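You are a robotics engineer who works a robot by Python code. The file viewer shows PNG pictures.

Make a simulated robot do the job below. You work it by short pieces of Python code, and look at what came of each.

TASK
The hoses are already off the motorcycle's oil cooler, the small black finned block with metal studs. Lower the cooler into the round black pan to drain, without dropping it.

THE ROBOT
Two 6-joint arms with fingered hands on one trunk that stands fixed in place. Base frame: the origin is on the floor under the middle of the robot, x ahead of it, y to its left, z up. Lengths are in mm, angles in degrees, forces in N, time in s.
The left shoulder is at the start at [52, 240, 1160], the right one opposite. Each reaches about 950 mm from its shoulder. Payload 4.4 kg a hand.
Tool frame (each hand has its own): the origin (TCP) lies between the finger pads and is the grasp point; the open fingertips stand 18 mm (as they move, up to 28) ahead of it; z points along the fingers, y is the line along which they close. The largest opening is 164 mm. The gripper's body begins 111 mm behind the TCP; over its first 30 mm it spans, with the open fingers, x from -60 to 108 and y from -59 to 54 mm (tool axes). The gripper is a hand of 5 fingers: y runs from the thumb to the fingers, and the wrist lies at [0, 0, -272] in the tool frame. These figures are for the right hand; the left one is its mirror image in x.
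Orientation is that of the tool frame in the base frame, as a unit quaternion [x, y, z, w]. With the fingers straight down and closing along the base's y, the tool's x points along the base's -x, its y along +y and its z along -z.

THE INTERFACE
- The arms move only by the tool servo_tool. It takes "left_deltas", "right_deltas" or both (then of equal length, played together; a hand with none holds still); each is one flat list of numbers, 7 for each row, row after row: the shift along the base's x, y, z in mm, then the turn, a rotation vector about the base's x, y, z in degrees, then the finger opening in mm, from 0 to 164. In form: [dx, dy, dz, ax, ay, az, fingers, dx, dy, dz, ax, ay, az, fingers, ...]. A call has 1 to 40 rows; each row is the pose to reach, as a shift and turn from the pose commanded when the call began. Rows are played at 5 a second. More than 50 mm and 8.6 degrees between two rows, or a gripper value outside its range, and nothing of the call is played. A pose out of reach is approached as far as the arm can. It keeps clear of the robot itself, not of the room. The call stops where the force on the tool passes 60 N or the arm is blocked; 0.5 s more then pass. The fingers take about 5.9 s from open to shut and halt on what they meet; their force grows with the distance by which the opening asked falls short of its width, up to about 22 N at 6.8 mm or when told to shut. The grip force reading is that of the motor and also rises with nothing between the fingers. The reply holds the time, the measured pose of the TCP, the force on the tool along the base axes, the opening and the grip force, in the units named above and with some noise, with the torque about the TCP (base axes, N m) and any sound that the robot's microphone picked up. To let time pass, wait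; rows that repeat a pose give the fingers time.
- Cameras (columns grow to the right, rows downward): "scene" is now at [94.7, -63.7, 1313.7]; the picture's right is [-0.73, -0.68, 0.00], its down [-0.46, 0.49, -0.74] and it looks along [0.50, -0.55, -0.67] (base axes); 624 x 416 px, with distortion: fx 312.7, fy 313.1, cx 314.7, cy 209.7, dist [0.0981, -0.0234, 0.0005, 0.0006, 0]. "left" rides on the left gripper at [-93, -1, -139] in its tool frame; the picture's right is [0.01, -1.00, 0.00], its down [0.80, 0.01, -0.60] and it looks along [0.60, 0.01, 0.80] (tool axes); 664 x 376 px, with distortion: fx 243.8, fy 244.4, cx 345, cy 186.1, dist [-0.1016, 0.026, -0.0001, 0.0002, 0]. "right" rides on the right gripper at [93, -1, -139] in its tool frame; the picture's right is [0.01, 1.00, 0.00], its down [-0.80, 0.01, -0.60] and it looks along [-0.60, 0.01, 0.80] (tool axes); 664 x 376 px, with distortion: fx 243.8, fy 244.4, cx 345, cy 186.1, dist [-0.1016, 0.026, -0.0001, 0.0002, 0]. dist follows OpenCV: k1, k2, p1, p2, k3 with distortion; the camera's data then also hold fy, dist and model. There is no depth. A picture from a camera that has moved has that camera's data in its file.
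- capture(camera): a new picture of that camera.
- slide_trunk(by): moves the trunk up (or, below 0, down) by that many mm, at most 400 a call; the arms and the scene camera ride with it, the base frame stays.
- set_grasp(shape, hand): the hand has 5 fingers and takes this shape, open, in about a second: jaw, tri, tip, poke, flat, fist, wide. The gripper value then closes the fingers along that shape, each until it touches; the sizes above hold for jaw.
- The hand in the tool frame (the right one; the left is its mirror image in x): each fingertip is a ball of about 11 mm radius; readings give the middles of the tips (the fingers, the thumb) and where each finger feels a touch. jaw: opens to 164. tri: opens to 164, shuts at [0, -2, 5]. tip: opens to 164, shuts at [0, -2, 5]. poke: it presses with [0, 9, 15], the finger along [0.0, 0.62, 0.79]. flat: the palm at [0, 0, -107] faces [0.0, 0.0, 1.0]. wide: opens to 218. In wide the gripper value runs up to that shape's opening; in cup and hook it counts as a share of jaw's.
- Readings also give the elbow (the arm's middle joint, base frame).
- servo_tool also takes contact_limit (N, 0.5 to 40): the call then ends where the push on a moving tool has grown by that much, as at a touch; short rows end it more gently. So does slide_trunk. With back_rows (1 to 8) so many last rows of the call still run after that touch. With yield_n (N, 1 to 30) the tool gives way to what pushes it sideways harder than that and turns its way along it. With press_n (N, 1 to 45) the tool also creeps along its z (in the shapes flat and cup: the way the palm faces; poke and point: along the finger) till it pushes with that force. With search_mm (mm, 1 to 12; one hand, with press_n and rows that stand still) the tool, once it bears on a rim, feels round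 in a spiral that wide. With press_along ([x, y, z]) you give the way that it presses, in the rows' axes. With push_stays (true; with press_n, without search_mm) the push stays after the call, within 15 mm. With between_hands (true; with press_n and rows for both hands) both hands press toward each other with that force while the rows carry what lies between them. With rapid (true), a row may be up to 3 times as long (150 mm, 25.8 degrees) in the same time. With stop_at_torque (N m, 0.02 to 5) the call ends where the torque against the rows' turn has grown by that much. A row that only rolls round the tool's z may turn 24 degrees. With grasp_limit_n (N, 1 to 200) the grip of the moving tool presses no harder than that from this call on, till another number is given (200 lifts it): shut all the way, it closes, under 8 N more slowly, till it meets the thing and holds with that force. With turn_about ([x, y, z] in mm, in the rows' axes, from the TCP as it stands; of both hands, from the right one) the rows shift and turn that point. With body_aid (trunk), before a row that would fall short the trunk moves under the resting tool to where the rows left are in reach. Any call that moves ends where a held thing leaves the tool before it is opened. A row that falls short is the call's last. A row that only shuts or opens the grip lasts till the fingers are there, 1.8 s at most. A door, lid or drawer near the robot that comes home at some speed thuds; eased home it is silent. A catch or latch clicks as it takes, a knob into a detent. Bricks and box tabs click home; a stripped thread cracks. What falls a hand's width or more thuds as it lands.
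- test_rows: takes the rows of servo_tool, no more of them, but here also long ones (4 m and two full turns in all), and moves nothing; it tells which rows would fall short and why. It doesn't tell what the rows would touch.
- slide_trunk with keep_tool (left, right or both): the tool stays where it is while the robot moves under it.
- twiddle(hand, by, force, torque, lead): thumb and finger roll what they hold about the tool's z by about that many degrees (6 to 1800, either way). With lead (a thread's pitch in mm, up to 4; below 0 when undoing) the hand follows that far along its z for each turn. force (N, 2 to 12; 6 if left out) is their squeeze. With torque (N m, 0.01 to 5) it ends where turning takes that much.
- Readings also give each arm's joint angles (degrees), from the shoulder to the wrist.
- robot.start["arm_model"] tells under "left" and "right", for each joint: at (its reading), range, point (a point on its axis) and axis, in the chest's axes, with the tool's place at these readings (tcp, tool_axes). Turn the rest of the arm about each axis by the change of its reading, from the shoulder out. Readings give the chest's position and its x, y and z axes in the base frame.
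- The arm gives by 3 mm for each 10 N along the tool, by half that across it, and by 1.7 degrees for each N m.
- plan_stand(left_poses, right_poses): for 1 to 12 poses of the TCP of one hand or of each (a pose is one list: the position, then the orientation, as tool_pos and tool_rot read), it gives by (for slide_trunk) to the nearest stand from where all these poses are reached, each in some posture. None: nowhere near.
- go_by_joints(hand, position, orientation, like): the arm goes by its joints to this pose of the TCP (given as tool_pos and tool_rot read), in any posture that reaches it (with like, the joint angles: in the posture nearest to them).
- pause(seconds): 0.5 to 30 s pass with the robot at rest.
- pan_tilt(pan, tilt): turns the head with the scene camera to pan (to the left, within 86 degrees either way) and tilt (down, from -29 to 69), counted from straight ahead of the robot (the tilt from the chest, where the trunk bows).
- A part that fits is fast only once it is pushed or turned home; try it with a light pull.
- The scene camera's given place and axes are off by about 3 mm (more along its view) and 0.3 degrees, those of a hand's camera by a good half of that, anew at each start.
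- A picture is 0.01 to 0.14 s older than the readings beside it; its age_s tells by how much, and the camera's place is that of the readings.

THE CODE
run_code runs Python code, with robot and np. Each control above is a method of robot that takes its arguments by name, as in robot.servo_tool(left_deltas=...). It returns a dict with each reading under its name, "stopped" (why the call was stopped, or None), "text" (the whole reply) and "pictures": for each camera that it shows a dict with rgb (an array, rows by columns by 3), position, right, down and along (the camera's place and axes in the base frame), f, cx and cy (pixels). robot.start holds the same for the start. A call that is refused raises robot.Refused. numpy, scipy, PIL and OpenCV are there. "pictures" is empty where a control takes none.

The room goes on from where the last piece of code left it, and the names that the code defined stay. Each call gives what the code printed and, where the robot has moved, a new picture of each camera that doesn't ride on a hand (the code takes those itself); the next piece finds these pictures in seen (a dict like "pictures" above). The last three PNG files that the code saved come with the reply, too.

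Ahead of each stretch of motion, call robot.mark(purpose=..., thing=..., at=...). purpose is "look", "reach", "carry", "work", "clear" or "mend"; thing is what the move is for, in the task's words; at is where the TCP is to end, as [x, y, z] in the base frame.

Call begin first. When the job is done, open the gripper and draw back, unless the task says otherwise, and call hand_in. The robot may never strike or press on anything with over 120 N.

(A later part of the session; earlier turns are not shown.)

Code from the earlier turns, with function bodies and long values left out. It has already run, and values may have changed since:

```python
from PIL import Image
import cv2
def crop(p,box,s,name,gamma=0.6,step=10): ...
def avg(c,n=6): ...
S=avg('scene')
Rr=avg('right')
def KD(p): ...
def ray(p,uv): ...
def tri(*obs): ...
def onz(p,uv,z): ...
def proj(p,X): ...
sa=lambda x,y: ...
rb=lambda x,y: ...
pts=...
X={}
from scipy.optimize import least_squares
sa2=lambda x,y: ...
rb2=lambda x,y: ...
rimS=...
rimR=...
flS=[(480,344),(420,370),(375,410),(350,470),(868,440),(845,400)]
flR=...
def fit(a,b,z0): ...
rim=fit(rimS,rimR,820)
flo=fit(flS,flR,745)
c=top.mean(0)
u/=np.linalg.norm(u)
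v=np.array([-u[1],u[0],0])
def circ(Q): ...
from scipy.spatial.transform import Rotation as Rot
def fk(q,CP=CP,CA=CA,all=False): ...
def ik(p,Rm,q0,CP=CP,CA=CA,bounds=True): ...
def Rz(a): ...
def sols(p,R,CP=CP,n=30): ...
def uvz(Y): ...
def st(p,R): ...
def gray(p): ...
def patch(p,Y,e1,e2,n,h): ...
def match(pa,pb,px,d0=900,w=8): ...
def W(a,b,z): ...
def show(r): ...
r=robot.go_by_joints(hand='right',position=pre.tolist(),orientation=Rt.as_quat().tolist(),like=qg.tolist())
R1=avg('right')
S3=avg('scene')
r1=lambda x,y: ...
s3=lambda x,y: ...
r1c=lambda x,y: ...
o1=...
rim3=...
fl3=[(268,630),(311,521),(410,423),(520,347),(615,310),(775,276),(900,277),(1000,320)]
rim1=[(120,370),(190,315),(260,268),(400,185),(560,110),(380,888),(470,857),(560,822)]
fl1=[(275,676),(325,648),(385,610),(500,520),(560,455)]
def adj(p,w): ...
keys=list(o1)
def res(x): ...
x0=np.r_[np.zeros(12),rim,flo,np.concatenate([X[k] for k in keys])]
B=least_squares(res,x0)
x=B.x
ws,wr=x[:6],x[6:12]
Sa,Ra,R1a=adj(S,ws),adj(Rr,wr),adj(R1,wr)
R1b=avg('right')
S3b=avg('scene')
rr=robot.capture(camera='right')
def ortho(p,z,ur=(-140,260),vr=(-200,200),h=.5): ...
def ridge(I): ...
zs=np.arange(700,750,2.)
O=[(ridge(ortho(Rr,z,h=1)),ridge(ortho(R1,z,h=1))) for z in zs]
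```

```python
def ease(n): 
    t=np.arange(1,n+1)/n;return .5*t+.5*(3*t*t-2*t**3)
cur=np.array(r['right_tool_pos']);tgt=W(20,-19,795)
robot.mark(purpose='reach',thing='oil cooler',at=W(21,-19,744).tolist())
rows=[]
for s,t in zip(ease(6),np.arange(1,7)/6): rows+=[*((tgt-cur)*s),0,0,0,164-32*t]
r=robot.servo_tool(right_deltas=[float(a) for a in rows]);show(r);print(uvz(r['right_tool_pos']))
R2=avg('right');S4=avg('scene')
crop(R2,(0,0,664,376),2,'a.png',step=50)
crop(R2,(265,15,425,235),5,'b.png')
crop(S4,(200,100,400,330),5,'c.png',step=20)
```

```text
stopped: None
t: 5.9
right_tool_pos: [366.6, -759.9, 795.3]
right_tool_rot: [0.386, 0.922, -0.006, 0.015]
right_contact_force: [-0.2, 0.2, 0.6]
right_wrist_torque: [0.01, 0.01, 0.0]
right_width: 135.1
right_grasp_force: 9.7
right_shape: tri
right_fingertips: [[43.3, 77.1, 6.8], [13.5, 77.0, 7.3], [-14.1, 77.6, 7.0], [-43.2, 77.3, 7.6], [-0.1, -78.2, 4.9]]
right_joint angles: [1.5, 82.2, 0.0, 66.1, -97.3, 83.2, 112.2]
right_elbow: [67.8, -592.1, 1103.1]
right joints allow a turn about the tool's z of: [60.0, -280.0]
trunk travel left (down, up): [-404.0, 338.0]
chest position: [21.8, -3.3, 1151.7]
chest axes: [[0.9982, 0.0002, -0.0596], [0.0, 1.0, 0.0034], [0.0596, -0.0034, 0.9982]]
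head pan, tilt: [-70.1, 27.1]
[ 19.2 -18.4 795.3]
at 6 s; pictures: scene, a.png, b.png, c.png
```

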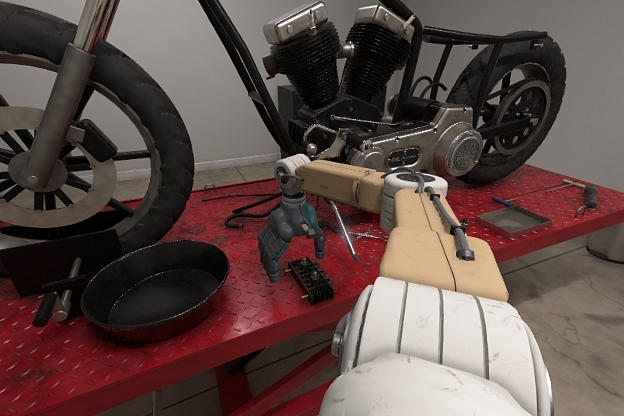

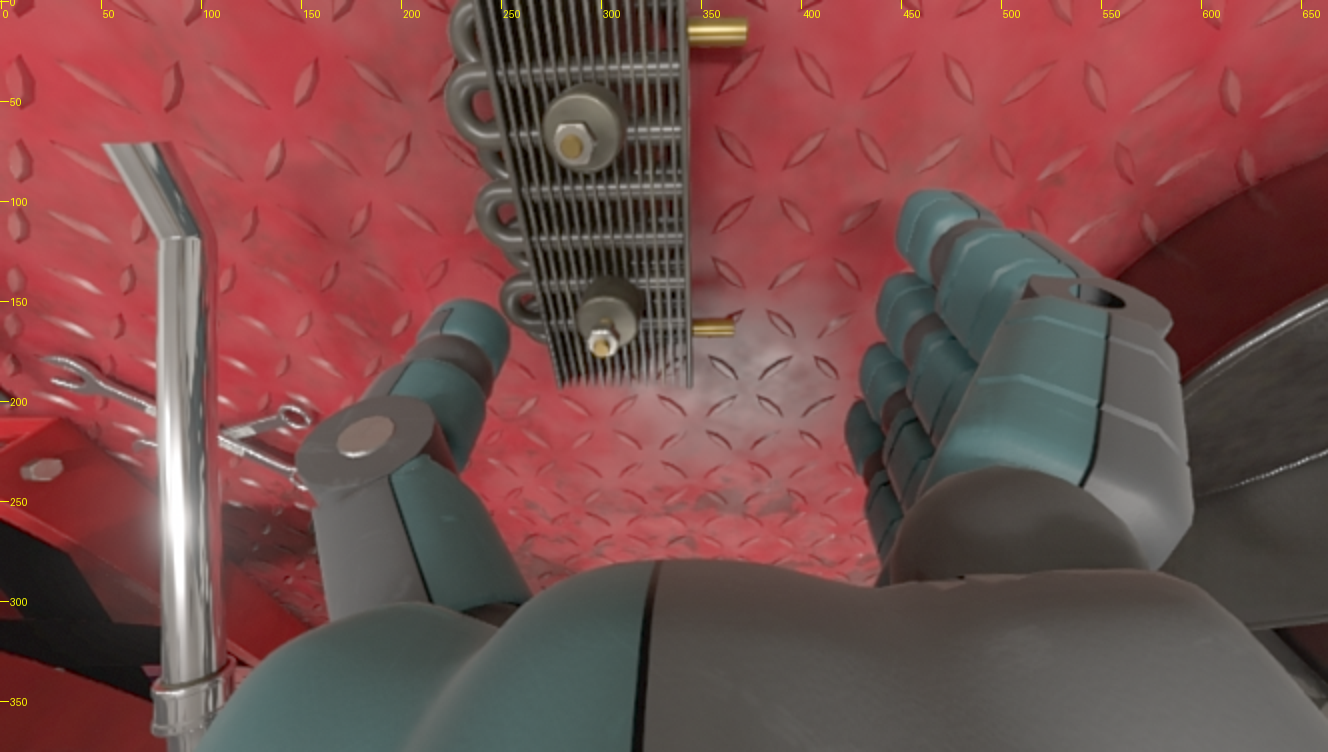

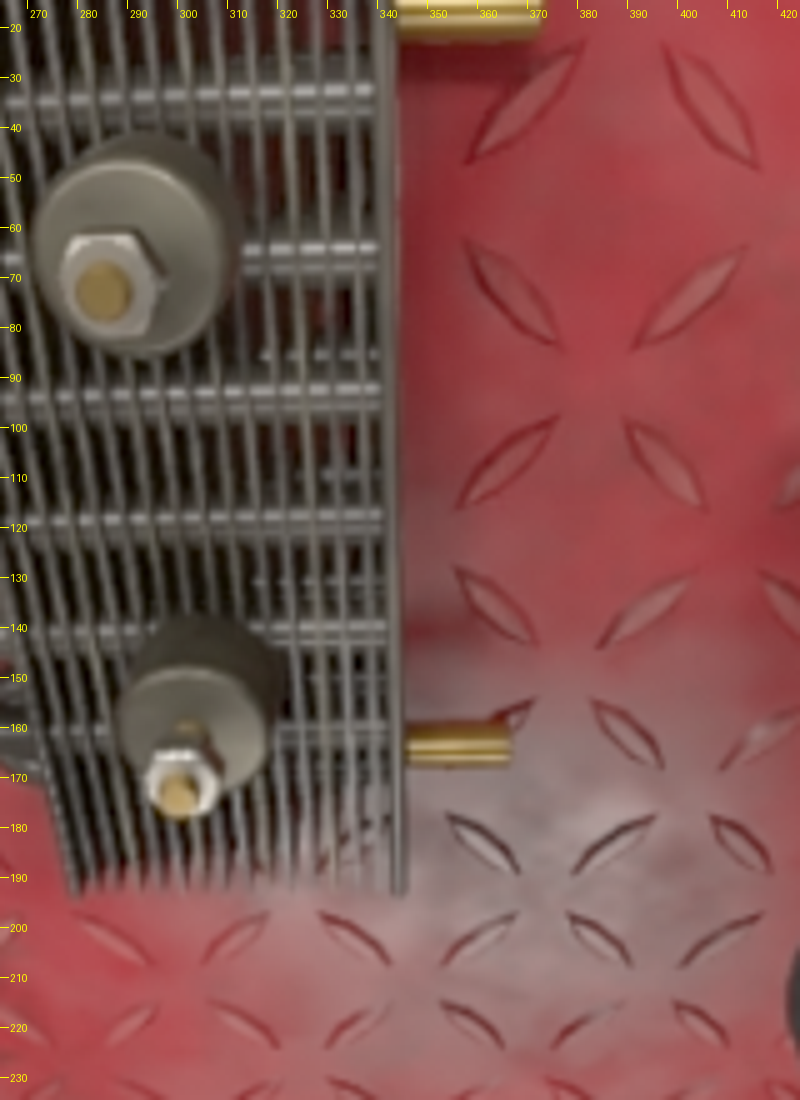

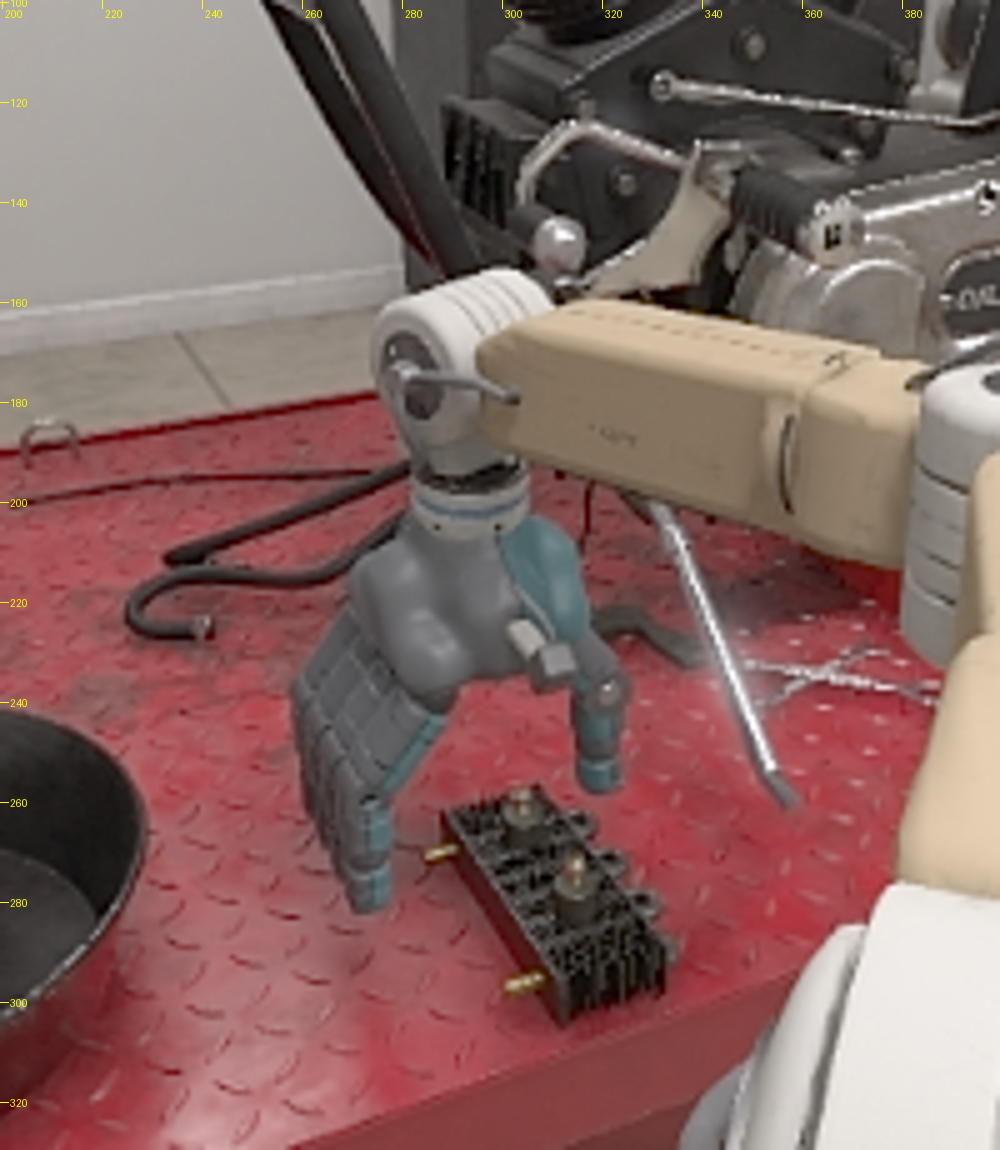

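```python
import time
time.sleep(1)
R2b=avg('right');print('still?',cv2.phaseCorrelate(gray(R2)[:200,240:360],gray(R2b)[:200,240:360]),R2['position'],R2b['position'])
zs=np.arange(700,750,1.)
O=[(ridge(ortho(R2b,z,h=1)),ridge(ortho(R1,z,h=1)),ridge(ortho(Rr,z,h=1))) for z in zs]
for cu,cv_ in((-35,85),(-35,130),(-35,-150),(20,-150),(20,70),(160,0)):
    sl=(slice(cu+140-30,cu+140+30),slice(cv_+200-30,cv_+200+30))
    for j in (1,2):
        sc=[np.corrcoef(o[0][sl].ravel(),o[j][sl].ravel())[0,1] for o in O];print(cu,cv_,j,zs[np.argmax(sc)],round(max(sc),2))
r2=lambda x,y:(265+x/5-.5,15+y/5-.5)
f2=lambda x,y:(x/2-.5,y/2-.5)
o2={'stud_near':(r2(103,292),781),'stud_far':(r2(179,797),781),'far_nip_top':(r2(406,895),746),'far_bend_top':(r2(72,898),746),'nip_far_tip':(r2(511,745),733.5),'nip_near_tip':(f2(747,32),733.5),'nip_near_root':(f2(689,32),733.5),'bend1':(f2(444,100),738),'bend2':(f2(475,212),738),'bend3':(f2(500,302),738)}
for k,(px,z) in o2.items(): print(k,uvz(onz(R2b,px,z)),uvz(onz(R2b,px,z+8)))
print('stand tip',uvz(tri((R1,f2(275,142)),(R2b,f2(134,144)))[0]),'stand knee',uvz(tri((R1,f2(296,208)),(R2b,f2(184,237)))[0]),'collar',uvz(tri((R1,f2(300,535)),(R2b,f2(192,682)))[0]))
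Image.fromarray(np.clip(np.hstack([ortho(R1,746),ortho(R2b,746)]),0,255).astype(np.uint8)).save('a.png')
Image.fromarray(np.clip(np.abs(S4['rgb']-S3['rgb'])*4,0,255).astype(np.uint8)).resize((1248,832)).save('b.png')
```

```text
still? ((0.0013872662955236592, 0.005130550900560138), 0.9977986911137898) [ 296.2 -688.2  928.5] [ 296.2 -688.2  928.5]
-35 85 1 704.0 0.29
-35 85 2 744.0 0.41
-35 130 1 714.0 0.4
-35 130 2 713.0 0.27
-35 -150 1 709.0 0.87
-35 -150 2 749.0 0.15
20 -150 1 700.0 0.57
20 -150 2 723.0 0.06
20 70 1 713.0 0.37
20 70 2 711.0 0.39
160 0 1 720.0 0.79
160 0 2 717.0 0.51
stud_near [-46.2 -52.3 781. ] [-48.1 -50.5 789. ]
stud_far [ 25.5 -50.2 781. ] [ 19.7 -48.5 789. ]
far_nip_top [ 74.1 -15.5 746. ] [ 67.2 -15.6 754. ]
far_bend_top [ 75.7 -81.7 746. ] [ 68.9 -78.9 754. ]
nip_far_tip [ 46.9   4.3 733.5] [ 41.7   3.3 741.5]
nip_near_tip [-73.3   0.9 733.5] [-73.6   0.1 741.5]
nip_near_root [-72.9 -18.8 733.5] [-73.3 -18.8 741.5]
bend1 [ -53.1 -106.5  738. ] [ -54.2 -102.8  746. ]
bend2 [ -11.2 -104.9  738. ] [ -14.2 -101.2  746. ]
bend3 [  30.9 -103.7  738. ] [  26.1 -100.1  746. ]
stand tip [ -49.  -193.9  774.8] stand knee [ -18.7 -198.   775.1] collar [ 100.8 -191.   875.7]
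at 6 s; pictures: a.png, b.png
```

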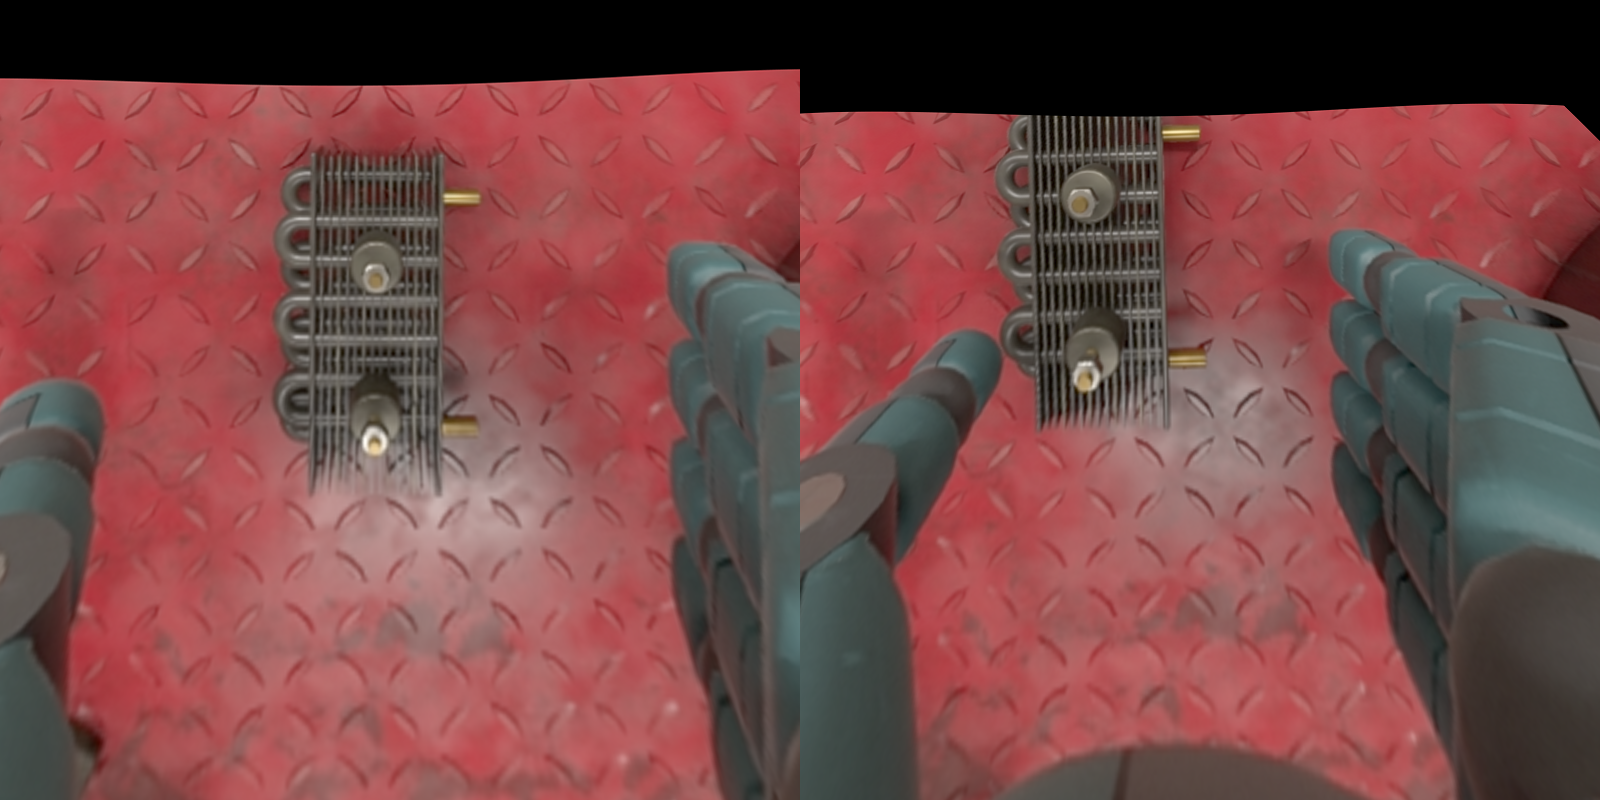

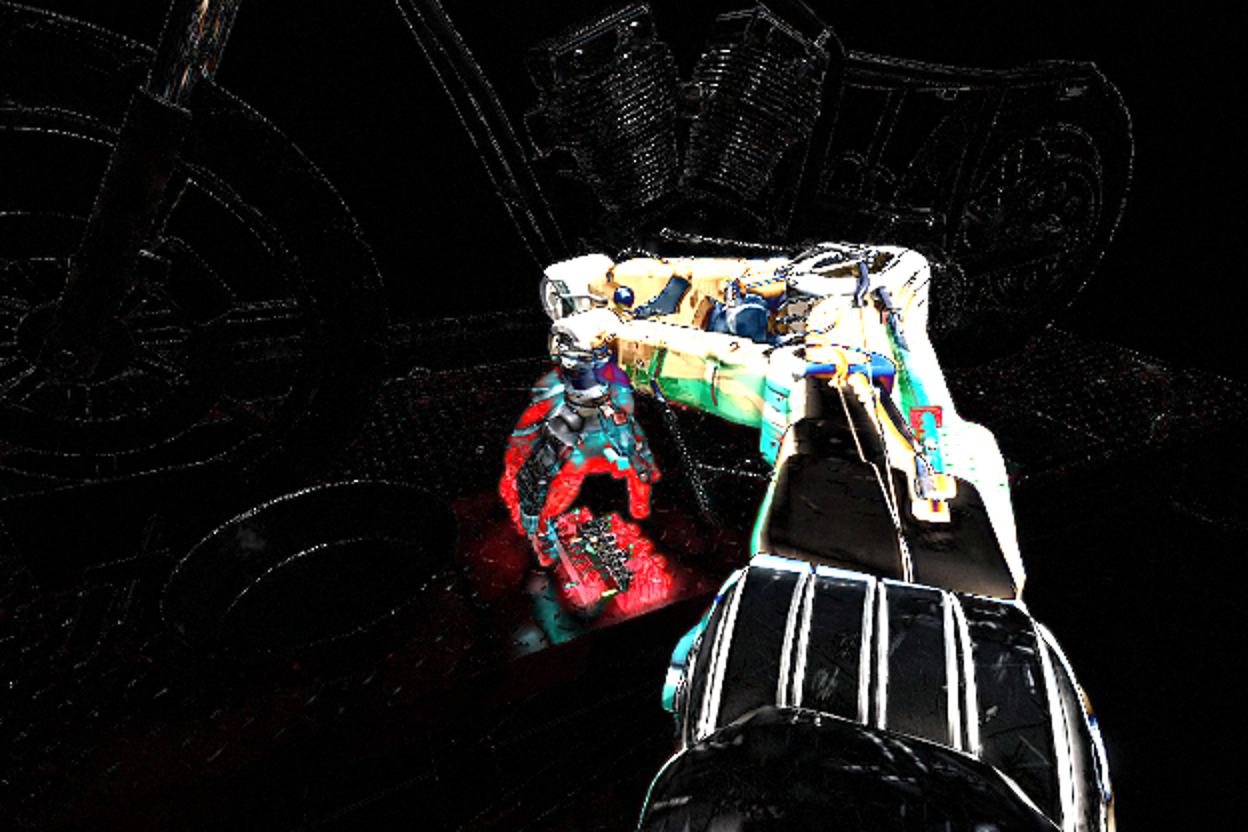

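```python
z0=714
I0,I1,I2=[ortho(p,z0) for p in (Rr,R1,R2b)]
E0,E1,E2=map(ridge,(I0,I1,I2))
def red(I): return (I[...,0]>I[...,1]*1.12)&(I[...,0]>120)
M0,M1,M2=map(red,(I0,I1,I2))
obs=[]
for i in range(140,740,40):
  for j in range(50,760,40):
    w=32;sl=(slice(i-w,i+w),slice(j-w,j+w))
    if M1[sl].mean()<.98: continue
    for name,E,Mk,p in(('0',E0,M0,Rr),('2',E2,M2,R2b)):
        if Mk[sl].mean()<.98: continue
        C=cv2.matchTemplate(E[i-w-14:i+w+14,j-w-14:j+w+14],E1[sl],cv2.TM_CCOEFF_NORMED);a,b=np.unravel_index(C.argmax(),C.shape)
        if C.max()<.65 or a in(0,28) or b in(0,28): continue
        da=(C[a-1,b]-C[a+1,b])/2/(C[a-1,b]+C[a+1,b]-2*C[a,b]);db=(C[a,b-1]-C[a,b+1])/2/(C[a,b-1]+C[a,b+1]-2*C[a,b])
        obs.append((name,proj(R1,W(-140+i/2,-200+j/2,z0))[0],proj(p,W(-140+(i+a+da-14)/2,-200+(j+b+db-14)/2,z0))[0]))
print(len(obs),sum(o[0]=='0' for o in obs))
for sp,sr in((.01,.001),(.5,.1),(1,.3)):
    def cams(x): return {'0':adj(Rr,x[1:7]+x[7:13]),'1':adj(R1,x[1:7]+x[13:19]),'2':adj(R2b,x[1:7]+x[19:25])}
    def res(x):
        Cs=cams(x)
        return np.r_[x[1:7]/np.array([1.8,1.8,3,.18,.18,.18]),x[7:]/np.tile([sp]*3+[sr]*3,3),np.concatenate([(onz(Cs['1'],a,x[0])-onz(Cs[n],b,x[0]))[:2]/.7 for n,a,b in obs])]
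    B=least_squares(res,np.r_[714,np.zeros(24)],loss='soft_l1');print(np.round(B.x,2).tolist(),np.median(np.abs(B.fun[24:])))
    Cs=cams(B.x);zt=B.x[0]
    print(' old top',[uvz(tri((Cs['0'],rb(*pts[k][1])),(Cs['1'],r1(*o1[k])))[0]) for k in keys[:8]])
    print(' new',{k:uvz(onz(Cs['2'],px,z-711+zt)) for k,(px,z) in o2.items()})
```

```text
196 117
[712.67, 7.19, -5.93, -1.42, 0.09, 0.96, -1.33, -0.0, 0.0, -0.0, -0.0, -0.0, 0.0, 0.01, -0.0, 0.0, 0.0, 0.0, -0.0, -0.01, 0.0, -0.0, -0.0, -0.0, -0.0] 0.46843575427601536
 old top [array([-70.8,  28. , 746.2]), array([-68.8, -34.9, 747.9]), array([ 96.4,  32.1, 746.6]), array([ 99.3, -32.6, 745.7]), array([-20.3,  -2.7, 781.6]), array([ 49.3,  -1.1, 781.8]), array([-47.1,  49.7, 734.5]), array([ 71.6,  52.3, 733.5])]
 new {'stud_near': array([-52.1, -43.5, 782.7]), 'stud_far': array([ 17.4, -39.4, 782.7]), 'far_nip_top': array([ 64.2,  -4.3, 747.7]), 'far_bend_top': array([ 67.8, -68.9, 747.7]), 'nip_far_tip': array([ 37.4,  14.1, 735.2]), 'nip_near_tip': array([-79.9,   7.5, 735.2]), 'nip_near_root': array([-79. , -11.7, 735.2]), 'bend1': array([-57.1, -96.9, 739.7]), 'bend2': array([-16.3, -94.1, 739.7]), 'bend3': array([ 24.8, -91.7, 739.7])}
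[716.45, -2.23, -0.62, -1.69, 0.22, 0.04, -0.07, -0.13, 0.14, -0.01, -0.01, 0.03, 0.12, 0.26, 0.12, 0.49, 0.04, 0.01, -0.05, -0.24, -0.36, -0.58, 0.02, -0.03, -0.07] 0.26586195525299317
 old top [array([-66.3,  18.2, 749.4]), array([-65.9, -44.7, 750.9]), array([100.3,  17.8, 750.1]), array([101.2, -46.6, 749.4]), array([-16.5, -13.8, 784.6]), array([ 52.7, -14.1, 785. ]), array([-42.1,  39.3, 737.8]), array([ 76.2,  38.7, 736.9])]
 new {'stud_near': array([-49.9, -53.9, 786.4]), 'stud_far': array([ 19.5, -51.7, 786.4]), 'far_nip_top': array([ 67. , -18. , 751.4]), 'far_bend_top': array([ 68.8, -82.5, 751.4]), 'nip_far_tip': array([ 40.8,   1.2, 738.9]), 'nip_near_tip': array([-76.4,  -2.3, 738.9]), 'nip_near_root': array([-76. , -21.5, 738.9]), 'bend1': array([ -56.4, -107.3,  743.4]), 'bend2': array([ -15.6, -105.5,  743.4]), 'bend3': array([  25.4, -104.1,  743.4])}
[716.01, -2.19, -0.53, -1.43, 0.25, 0.03, -0.06, -0.52, 0.47, 0.11, 0.12, 0.12, 0.13, 0.33, 0.05, 0.42, 0.2, 0.0, -0.15, -0.3, -0.82, -0.84, 0.13, -0.02, -0.17] 0.26585459849863063
 old top [array([-67. ,  18.1, 749.2]), array([-66.6, -44.9, 750.7]), array([ 99.3,  17.8, 749.5]), array([100.2, -46.6, 748.9]), array([-17.2, -13.9, 784.3]), array([ 51.9, -14.1, 784.5]), array([-42.9,  39.1, 737.5]), array([ 75.2,  38.6, 736.4])]
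 new {'stud_near': array([-50.5, -54.1, 786. ]), 'stud_far': array([ 18.8, -51.8, 786. ]), 'far_nip_top': array([ 66.1, -18. , 751. ]), 'far_bend_top': array([ 68.1, -82.4, 751. ]), 'nip_far_tip': array([ 39.9,   1.1, 738.5]), 'nip_near_tip': array([-77.2,  -2.5, 738.5]), 'nip_near_root': array([-76.8, -21.7, 738.5]), 'bend1': array([ -57. , -107.5,  743. ]), 'bend2': array([ -16.2, -105.6,  743. ]), 'bend3': array([  24.7, -104.2,  743. ])}
at 6 s; pictures: none, as the robot has not moved
```

```python
cur=np.array(r['right_tool_pos']);tgt=W(-16.5,-61.5,742)
robot.mark(purpose='reach',thing='oil cooler',at=tgt.tolist())
d=tgt-cur;rows=[]
for a,b in zip([.15,.42,.72,.92,1,1,1,1],[.02,.08,.18,.33,.53,.74,.91,1]): rows+=[d[0]*a,d[1]*a,d[2]*b,0,0,1.5*a,132]
r=robot.servo_tool(right_deltas=[float(a) for a in rows]);show(r);print(uvz(r['right_tool_pos']))
R3=avg('right');S5=avg('scene')
crop(R3,(0,0,664,376),2,'a.png',step=50)
crop(S5,(240,180,400,330),6,'c.png',step=20)
```

```text
stopped: None
t: 8.5
right_tool_pos: [308.6, -762.9, 745.4]
right_tool_rot: [0.377, 0.926, -0.007, 0.014]
right_contact_force: [-0.6, -0.2, -0.2]
right_wrist_torque: [-0.02, 0.02, 0.02]
right_width: 133.7
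right_grasp_force: 0.0
right_shape: tri
right_fingertips: [[43.3, 77.7, 7.1], [13.9, 77.8, 6.7], [-14.4, 77.8, 7.3], [-43.5, 78.5, 7.1], [-0.4, -80.4, 2.8]]
right_joint angles: [-13.3, 84.2, 0.0, 70.2, -90.2, 71.5, 109.8]
right_elbow: [23.7, -596.3, 1110.1]
right joints allow a turn about the tool's z of: [60.0, -280.0]
trunk travel left (down, up): [-404.0, 338.0]
chest position: [21.2, -3.2, 1151.7]
chest axes: [[0.9983, 0.0002, -0.059], [0.0, 1.0, 0.0033], [0.059, -0.0033, 0.9983]]
head pan, tilt: [-70.1, 27.1]
[-19.3 -61.9 745.4]
at 9 s; pictures: scene, a.png, c.png
```

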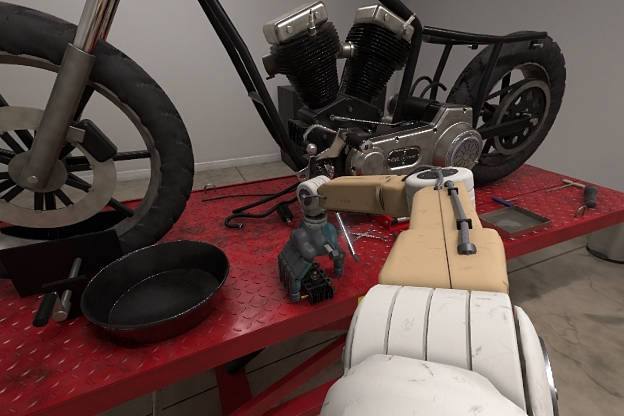

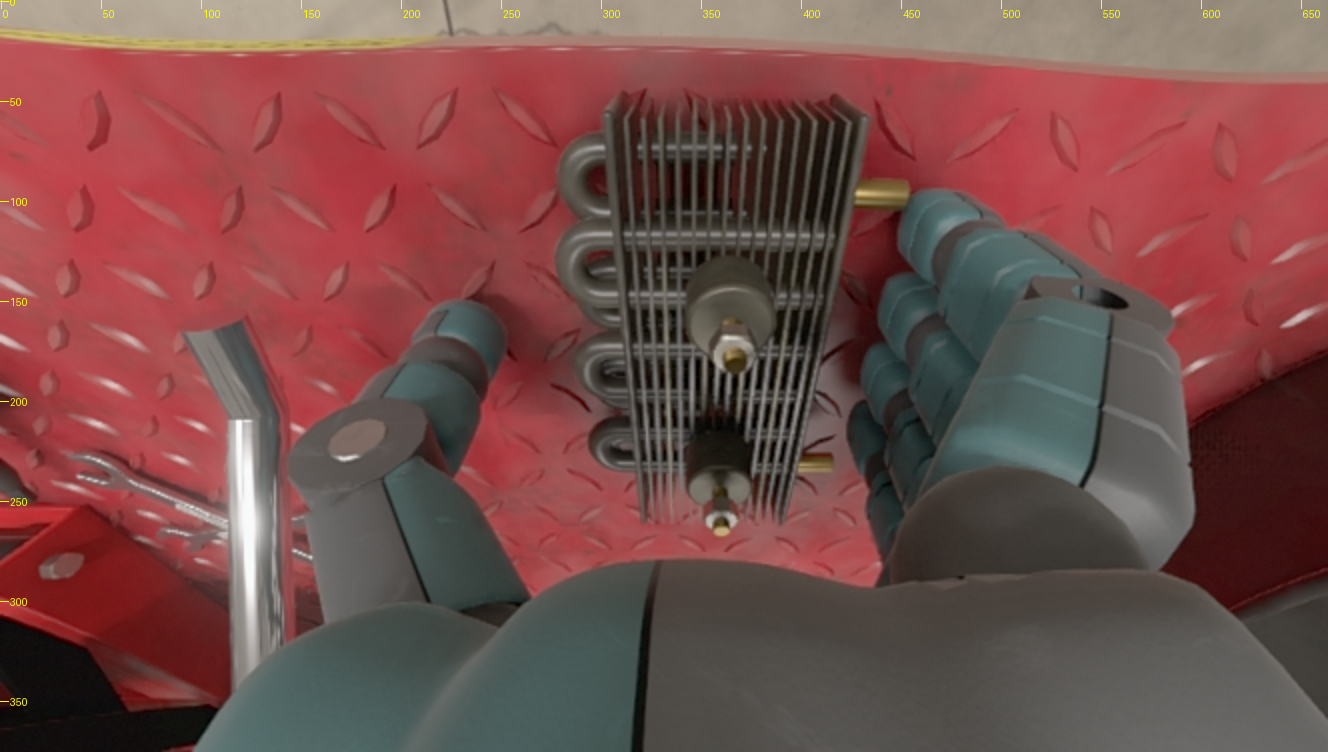

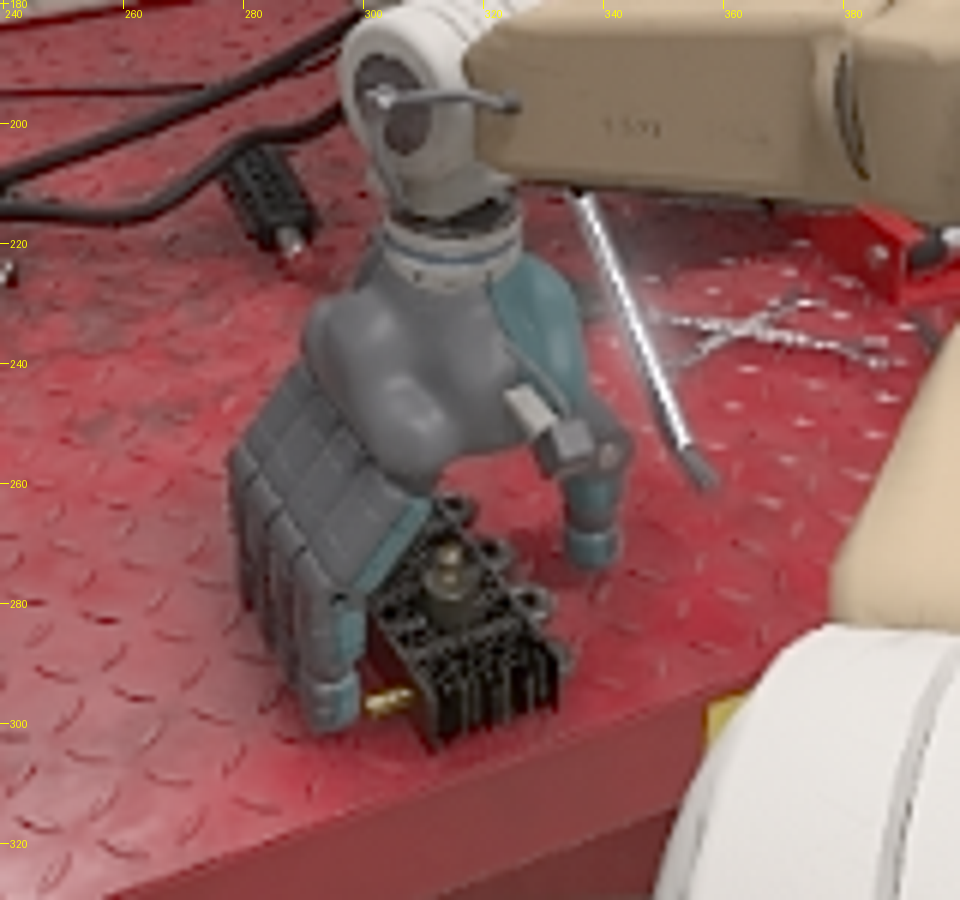

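```python
wm=np.array([-2.2,-.55,-1.5,.23,.03,-.06])
def tool(Y,r): return Rot.from_quat(r['right_tool_rot']).inv().apply(np.array(Y)-r['right_tool_pos'])
o3={'stud_near':(735,362),'stud_far':(721,529),'far_nip_top':(783,524),'far_bend_top':(642,522),'nip_far_tip':(833,462),'nip_near_tip':(909,194),'nip_near_root':(856,192),'bend1':(555,264),'bend2':(573,367),'bend3':(588,445)}
for w in (np.zeros(6),wm):
  for k,px in o3.items():
    Y,e=tri((adj(R2b,w),o2[k][0]),(adj(R3,w),f2(*px)));print(k,uvz(Y),tool(Y,r),round(e[0],1))
print(tool(R3['position'],r))
T=Rot.from_quat(r['right_tool_rot']).apply(r['right_fingertips'])+r['right_tool_pos'];print(proj(R3,T)*2,proj(adj(R3,wm),T)*2)
```

```text
stud_near [-47.  -51.9 786.6] [ 26.1  10.5 -42. ] 1.0
stud_far [ 22.  -50.  786.9] [-42.9  10.9 -40.2] 1.1
far_nip_top [ 70.3 -16.5 751.6] [-90.7  43.5  -3.5] 1.2
far_bend_top [ 71.9 -80.7 751.2] [-90.9 -20.8  -2.9] 0.8
nip_far_tip [ 45.2   3.5 736.6] [-65.6  64.1  10.7] 0.5
nip_near_tip [-73.5   0.5 737.4] [53.  63.5  6.2] 0.0
nip_near_root [-74.1 -18.2 743.2] [53.9 44.8  0.5] 0.9
bend1 [ -54.4 -101.6  751.9] [ 35.7 -39.   -7.5] 1.5
bend2 [ -14.5 -101.4  748.8] [ -4.1 -39.6  -3.2] 1.4
bend3 [  26.2 -100.8  747.1] [-44.7 -39.9  -0.2] 1.2
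stud_near [-48.8 -54.1 787.4] [ 28.    8.3 -42.9] 1.0
stud_far [ 20.2 -52.1 787.3] [-41.    8.8 -40.6] 1.1
far_nip_top [ 68.3 -18.6 751.8] [-88.7  41.4  -3.7] 1.2
far_bend_top [ 69.9 -82.8 751.4] [-88.9 -22.8  -3.2] 0.8
nip_far_tip [ 43.2   1.4 736.9] [-63.5  62.   10.4] 0.5
nip_near_tip [-75.5  -1.8 738.3] [55.1 61.3  5.3] 0.1
nip_near_root [-76.1 -20.5 744.1] [55.9 42.6 -0.5] 0.9
bend1 [ -56.4 -103.7  752.9] [ 37.7 -41.   -8.6] 1.5
bend2 [ -16.6 -103.5  749.6] [ -2.  -41.7  -4.1] 1.4
bend3 [  24.1 -102.9  747.6] [-42.7 -41.9  -0.8] 1.2
[  93.6   -1.8 -137.9]
[[942.6 225.3]
 [917.8 308.4]
 [896.1 373.2]
 [879.2 429.7]
 [463.7 344.1]] [[946.5 231. ]
 [921.6 312.8]
 [899.7 376.7]
 [882.6 432.7]
 [471.3 347.5]]
at 9 s; pictures: none, as the robot has not moved
```

```python
d=4.5*u+0.5*v+np.array([0,0,-3.5])
robot.mark(purpose='reach',thing='oil cooler',at=(np.array(r['right_tool_pos'])+d).tolist())
rows=[*(d*.7),0,0,0,127,*d,0,0,0,121,*d,0,0,0,70]
r=robot.servo_tool(right_deltas=[float(a) for a in rows]);show(r);print(uvz(r['right_tool_pos']))
R4=avg('right');S5=avg('scene')
crop(R4,(0,0,664,376),2,'a.png',step=50)
crop(S5,(240,180,400,330),6,'c.png',step=20)
```

```text
stopped: None
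t: 10.9
right_tool_pos: [311.9, -766.0, 741.5]
right_tool_rot: [0.377, 0.926, -0.004, 0.015]
right_contact_force: [0.1, 0.4, -0.2]
right_wrist_torque: [0.11, -0.14, -0.07]
right_width: 75.9
right_grasp_force: 20.8
right_shape: tri
right_fingertips: [[43.1, 53.4, 7.4], [13.2, 52.6, 7.1], [-13.7, 53.0, 6.9], [-43.6, 53.6, 6.6], [0.0, -48.1, 3.1]]
right_touch: [[49.1, 48.6, 7.2], [13.0, 44.1, 8.0], [-13.1, 45.8, 6.4], [-43.3, 43.9, 6.1], [-1.4, -40.3, -5.0]]
right_joint angles: [-11.4, 82.8, 0.0, 68.7, -91.5, 72.6, 109.0]
right_elbow: [28.3, -594.4, 1105.7]
right joints allow a turn about the tool's z of: [60.0, -280.0]
trunk travel left (down, up): [-404.0, 338.0]
chest position: [21.4, -3.3, 1151.7]
chest axes: [[0.9982, 0.0002, -0.0592], [0.0, 1.0, 0.0034], [0.0592, -0.0034, 0.9982]]
head pan, tilt: [-70.1, 27.1]
[-14.8 -61.7 741.5]
at 11 s; pictures: scene, a.png, c.png
```

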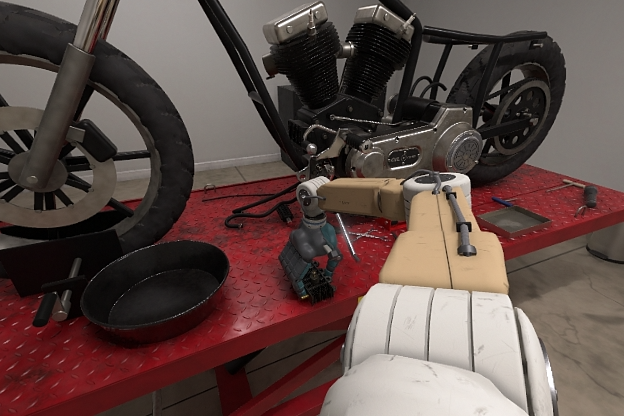

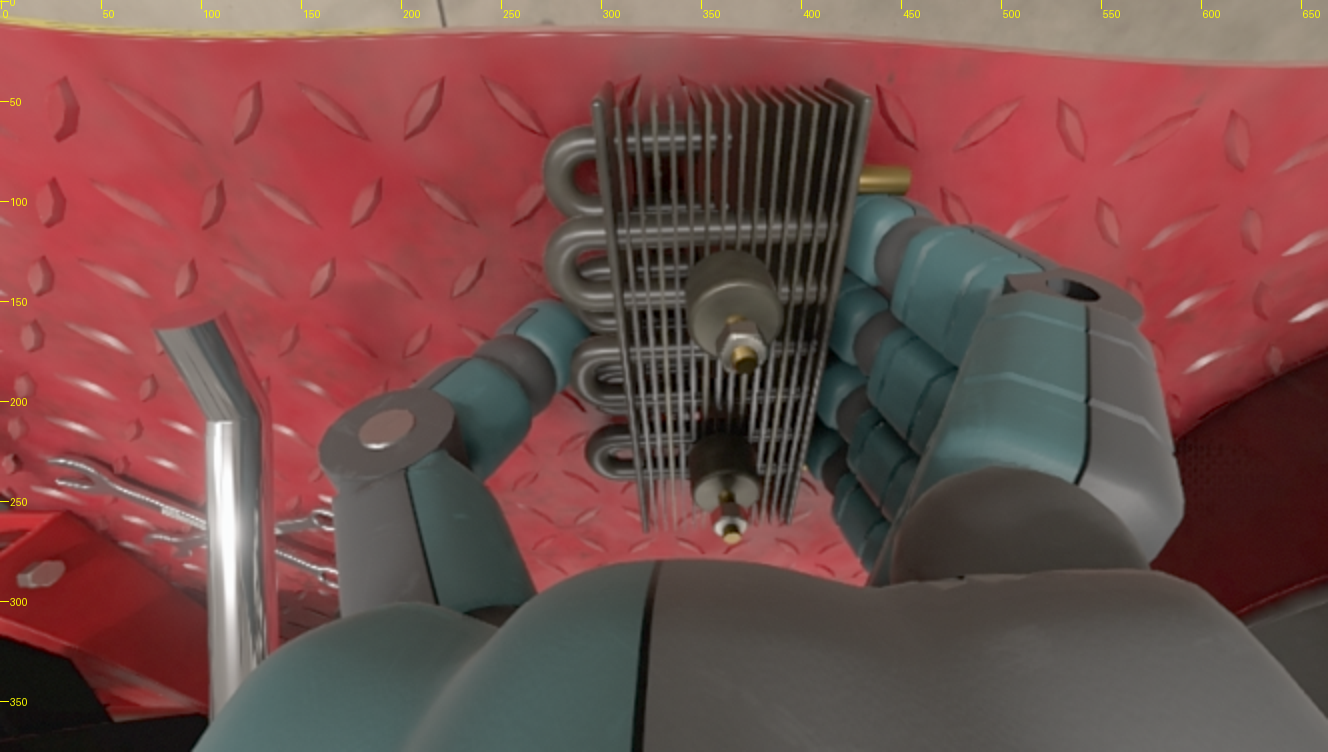

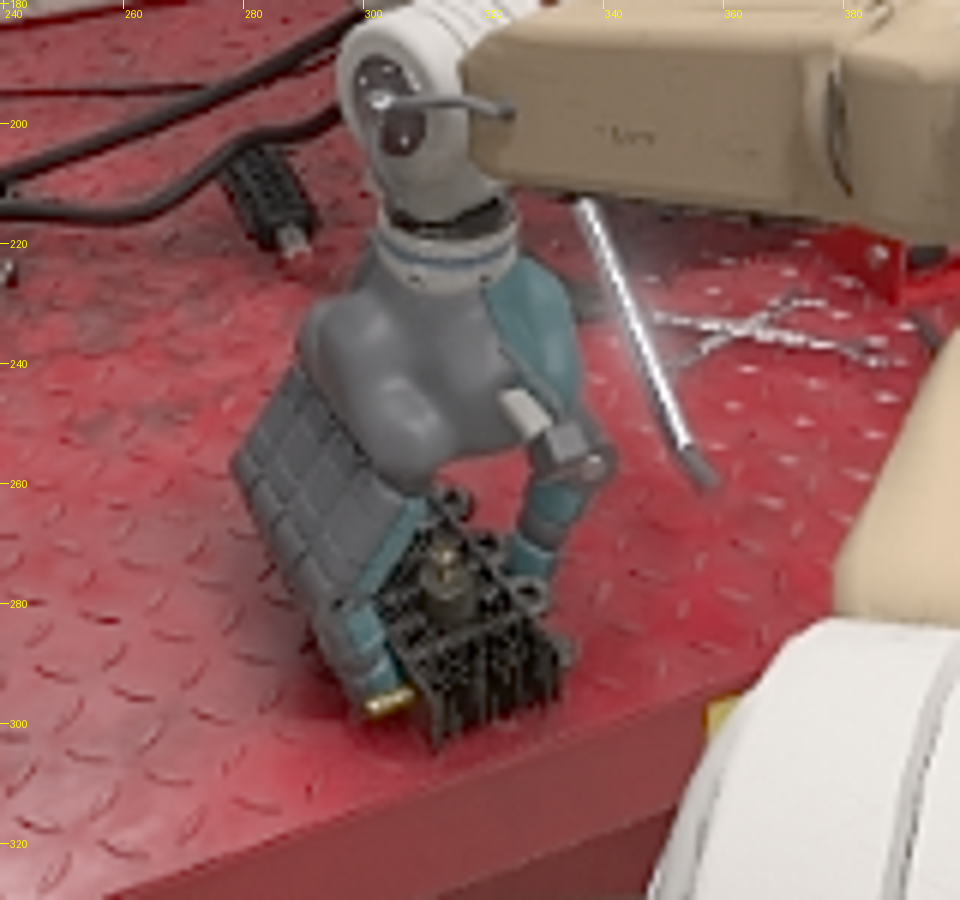

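```python
def fit2(Ls,z0):
    def res(x): return [np.linalg.norm(onz(p,f(*t),x[2])[:2]-x[:2])-x[3] for p,f,L in Ls for t in L]
    B=least_squares(res,[645,-568,z0,140]);print(B.x,uvz(B.x[:3]),np.std(B.fun));return B.x
rim=fit2([(Cs['0'],rb2,rimR),(Cs['1'],r1c,rim1)],800);flo=fit2([(Cs['0'],rb2,flR),(Cs['1'],r1c,fl1)],720)
print(circ(np.array([onz(Cs['0'],rb2(*q),719) for q in flR])))
robot.mark(purpose='carry',thing='oil cooler',at=[float(flo[0]),float(flo[1]),745.])
d=6*u+6*v+np.array([0,0,32]);rows=[]
for s in (.12,.36,.7,1): rows+=[d[0]*s*s,d[1]*s*s,d[2]*s,0,0,0,60]
r=robot.servo_tool(right_deltas=[float(a) for a in rows]);show(r);print(uvz(r['right_tool_pos']))
R5=avg('right');S5=avg('scene')
crop(R5,(0,0,664,376),2,'a.png',step=50)
crop(S5,(240,180,400,330),6,'c.png',step=20)
```

```text
[ 645.  -566.6  801.   159.1] [ 76.4 315.7 801. ] 0.901305448158413
[ 643.8 -564.8  722.6  128.6] [ 74.3 316.1 722.6] 0.9925785792366585
(array([ 646.7, -566. ,  129.6]), np.float64(1.1))
stopped: None
t: 12.1
right_tool_pos: [320.9, -766.9, 773.2]
right_tool_rot: [0.376, 0.927, -0.006, 0.012]
right_contact_force: [-0.1, 0.9, -5.6]
right_wrist_torque: [-0.04, 0.0, 0.03]
right_width: 75.8
right_grasp_force: 21.7
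right_shape: tri
right_fingertips: [[43.1, 53.4, 7.4], [13.2, 52.6, 7.1], [-13.7, 53.0, 6.9], [-43.6, 53.6, 6.6], [0.0, -48.1, 3.1]]
right_touch: [[48.9, 48.6, 6.5], [12.8, 43.5, 5.7], [-14.5, 46.3, 3.3], [-43.2, 44.3, 5.5], [-2.4, -40.3, -4.6]]
right_joint angles: [-11.7, 87.0, 0.0, 69.7, -88.2, 73.9, 109.9]
right_elbow: [31.9, -596.7, 1130.6]
right joints allow a turn about the tool's z of: [60.0, -280.0]
trunk travel left (down, up): [-404.0, 338.0]
chest position: [20.6, -4.6, 1151.9]
chest axes: [[0.9982, 0.0002, -0.0596], [0.0, 1.0, 0.0041], [0.0596, -0.0041, 0.9982]]
head pan, tilt: [-70.1, 27.1]
[ -7.9 -55.9 773.2]
at 12 s; pictures: scene, a.png, c.png
```

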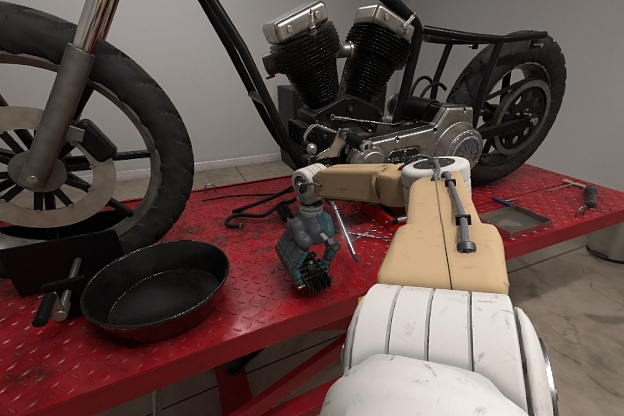

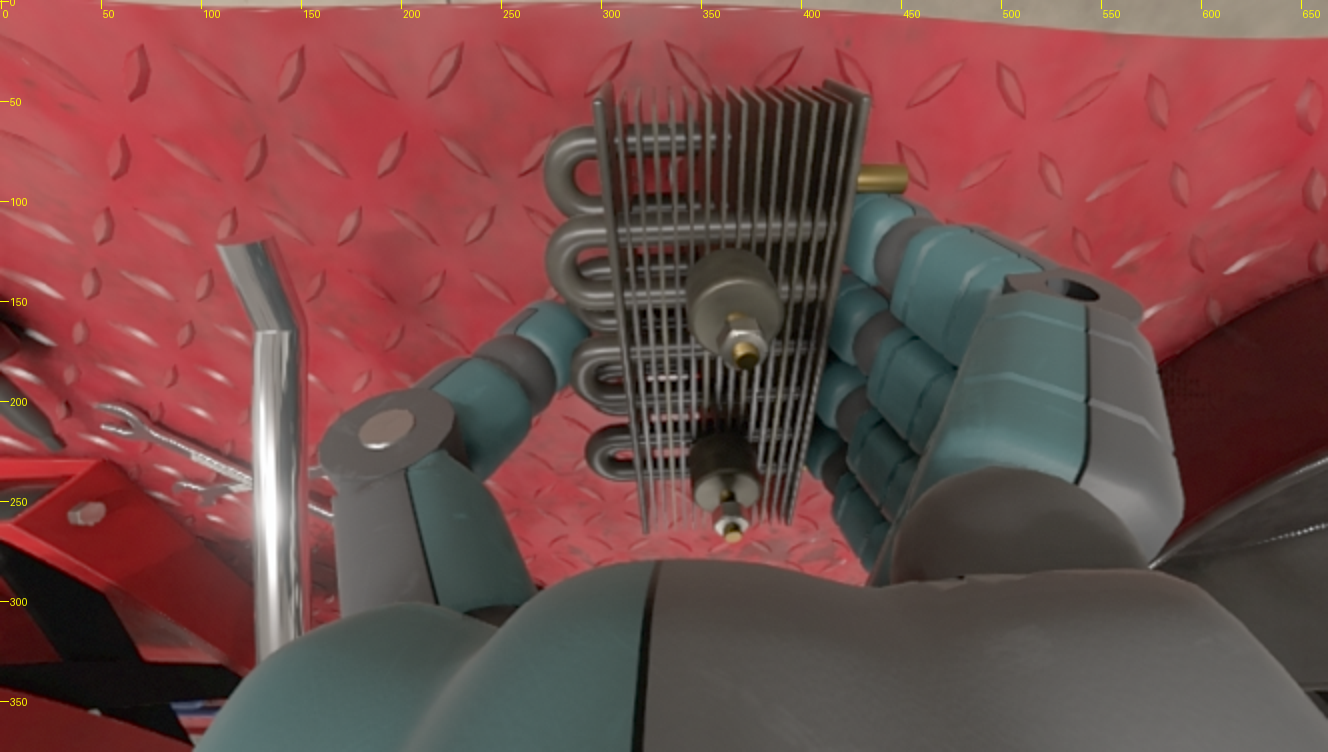

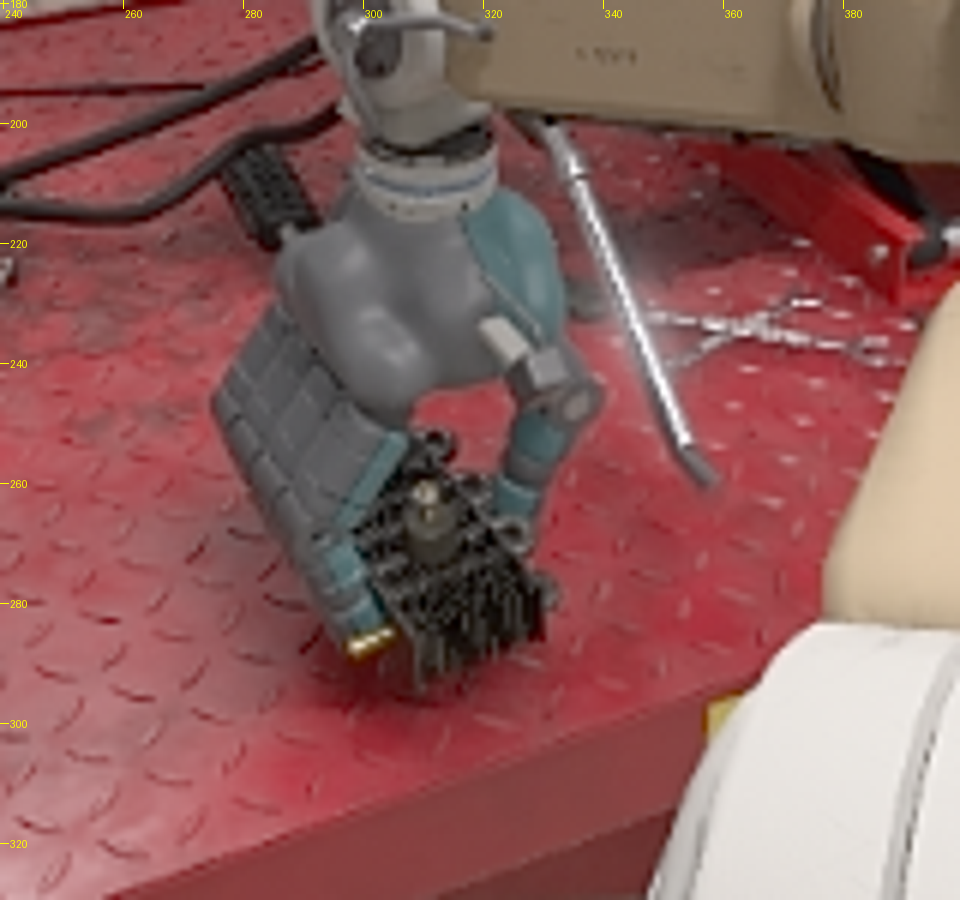

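```python
R3a=adj(R3,wm);R5a=adj(R5,wm)
m3={'sn':((735,362),787),'sf':((721,529),787),'fn':((783,524),751.5),'fb':((642,522),751.5),'nn':((868,116),751.5),'nb':((604,114),751.5),'nt':((909,194),738)}
m5={'sn':(746,357),'sf':(733,535),'fn':(792,526),'fb':(643,533),'nn':(869,96),'nb':(594,101),'nt':(906,178)}
Pm=np.array([onz(R3a,f2(*a),z) for a,z in m3.values()]);ob=np.array([f2(*m5[k]) for k in m3]);mc=Pm.mean(0)
B=least_squares(lambda x:(proj(R5a,Rot.from_rotvec(np.radians(x[3:])).apply(Pm-mc)+mc+x[:3])-ob).ravel(),[8,0,30,0,0,0]);print(B.x,np.std(B.fun),B.x[3:]@u,B.x[3:]@v)
lev=-B.x[3:].copy();lev[2]=0
from scipy.interpolate import PchipInterpolator
cur=np.array(r['right_tool_pos'])
wp=np.array([cur,W(3,-25,815),W(18,40,852),W(33,110,863),W(50,195,863),W(65,275,848),W(70,303,818),W(71,310,785)])
L=np.r_[0,np.cumsum(np.linalg.norm(np.diff(wp,axis=0),axis=1))];f=PchipInterpolator(L/L[-1],wp)
rows=[]
for s in ease(20): rows+=[*(f(s)-cur),*(lev*s),60]
rows=[float(a) for a in rows]
print(robot.test_rows(right_deltas=rows+[*map(float,W(71,310,740)-cur),*map(float,lev),60])['text'])
q=np.array(r['right_joint angles']);Rc=Rot.from_quat(r['right_tool_rot'])
for s in ease(20)[1::2]:
    q,e=ik(f(s),(Rot.from_rotvec(np.radians(lev*s))*Rc).as_matrix(),q);print(uvz(f(s)),q,round(e,1))
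```

```text
[ 9.3  1.2 33.1 -3.4  2.1  1. ] 0.4660097439377339 -3.8848654713463096 -0.9698926791163307
every row is in reach
right fingertips at the last pose, as now bent (base frame): [[643.0, -498.0, 735.0], [664.0, -518.0, 736.0], [684.0, -538.0, 737.0], [705.0, -558.0, 737.0], [604.0, -600.0, 733.0]]
[ -2.  -40.7 797.7] [ -5.6  85.8   0.   67.8 -90.9  79.3 110.1] 0.0
[  6.  -14.2 823.9] [ -0.2  85.7   0.   68.3 -92.9  84.  112.4] 0.0
[ 15.2  27.  847.8] [  9.   82.7   0.   68.6 -98.6  91.  115.7] 0.0
[ 26.   76.6 860. ] [  19.9   76.5    0.    67.4 -107.2   98.2  118. ] 0.0
[ 37.3 130.9 863. ] [  30.    69.1    0.    64.5 -116.7  103.4  118.9] 0.0
[ 48.1 185.3 863. ] [  38.9   62.1    0.    59.7 -125.6  106.   118.7] 0.0
[ 58.2 238.3 858.5] [  46.9   55.6    0.    52.8 -133.9  105.9  117.6] 0.0
[ 66.1 280.8 844.9] [  52.9   50.4    0.    44.7 -140.1  103.   116. ] 0.0
[ 70.2 304.6 813.5] [  55.8   46.7    0.    37.  -143.6   97.6  114.2] 0.0
[ 71. 310. 785.] [  56.2   45.     0.    32.3 -144.6   93.4  112.8] 0.0
at 12 s; pictures: scene
```

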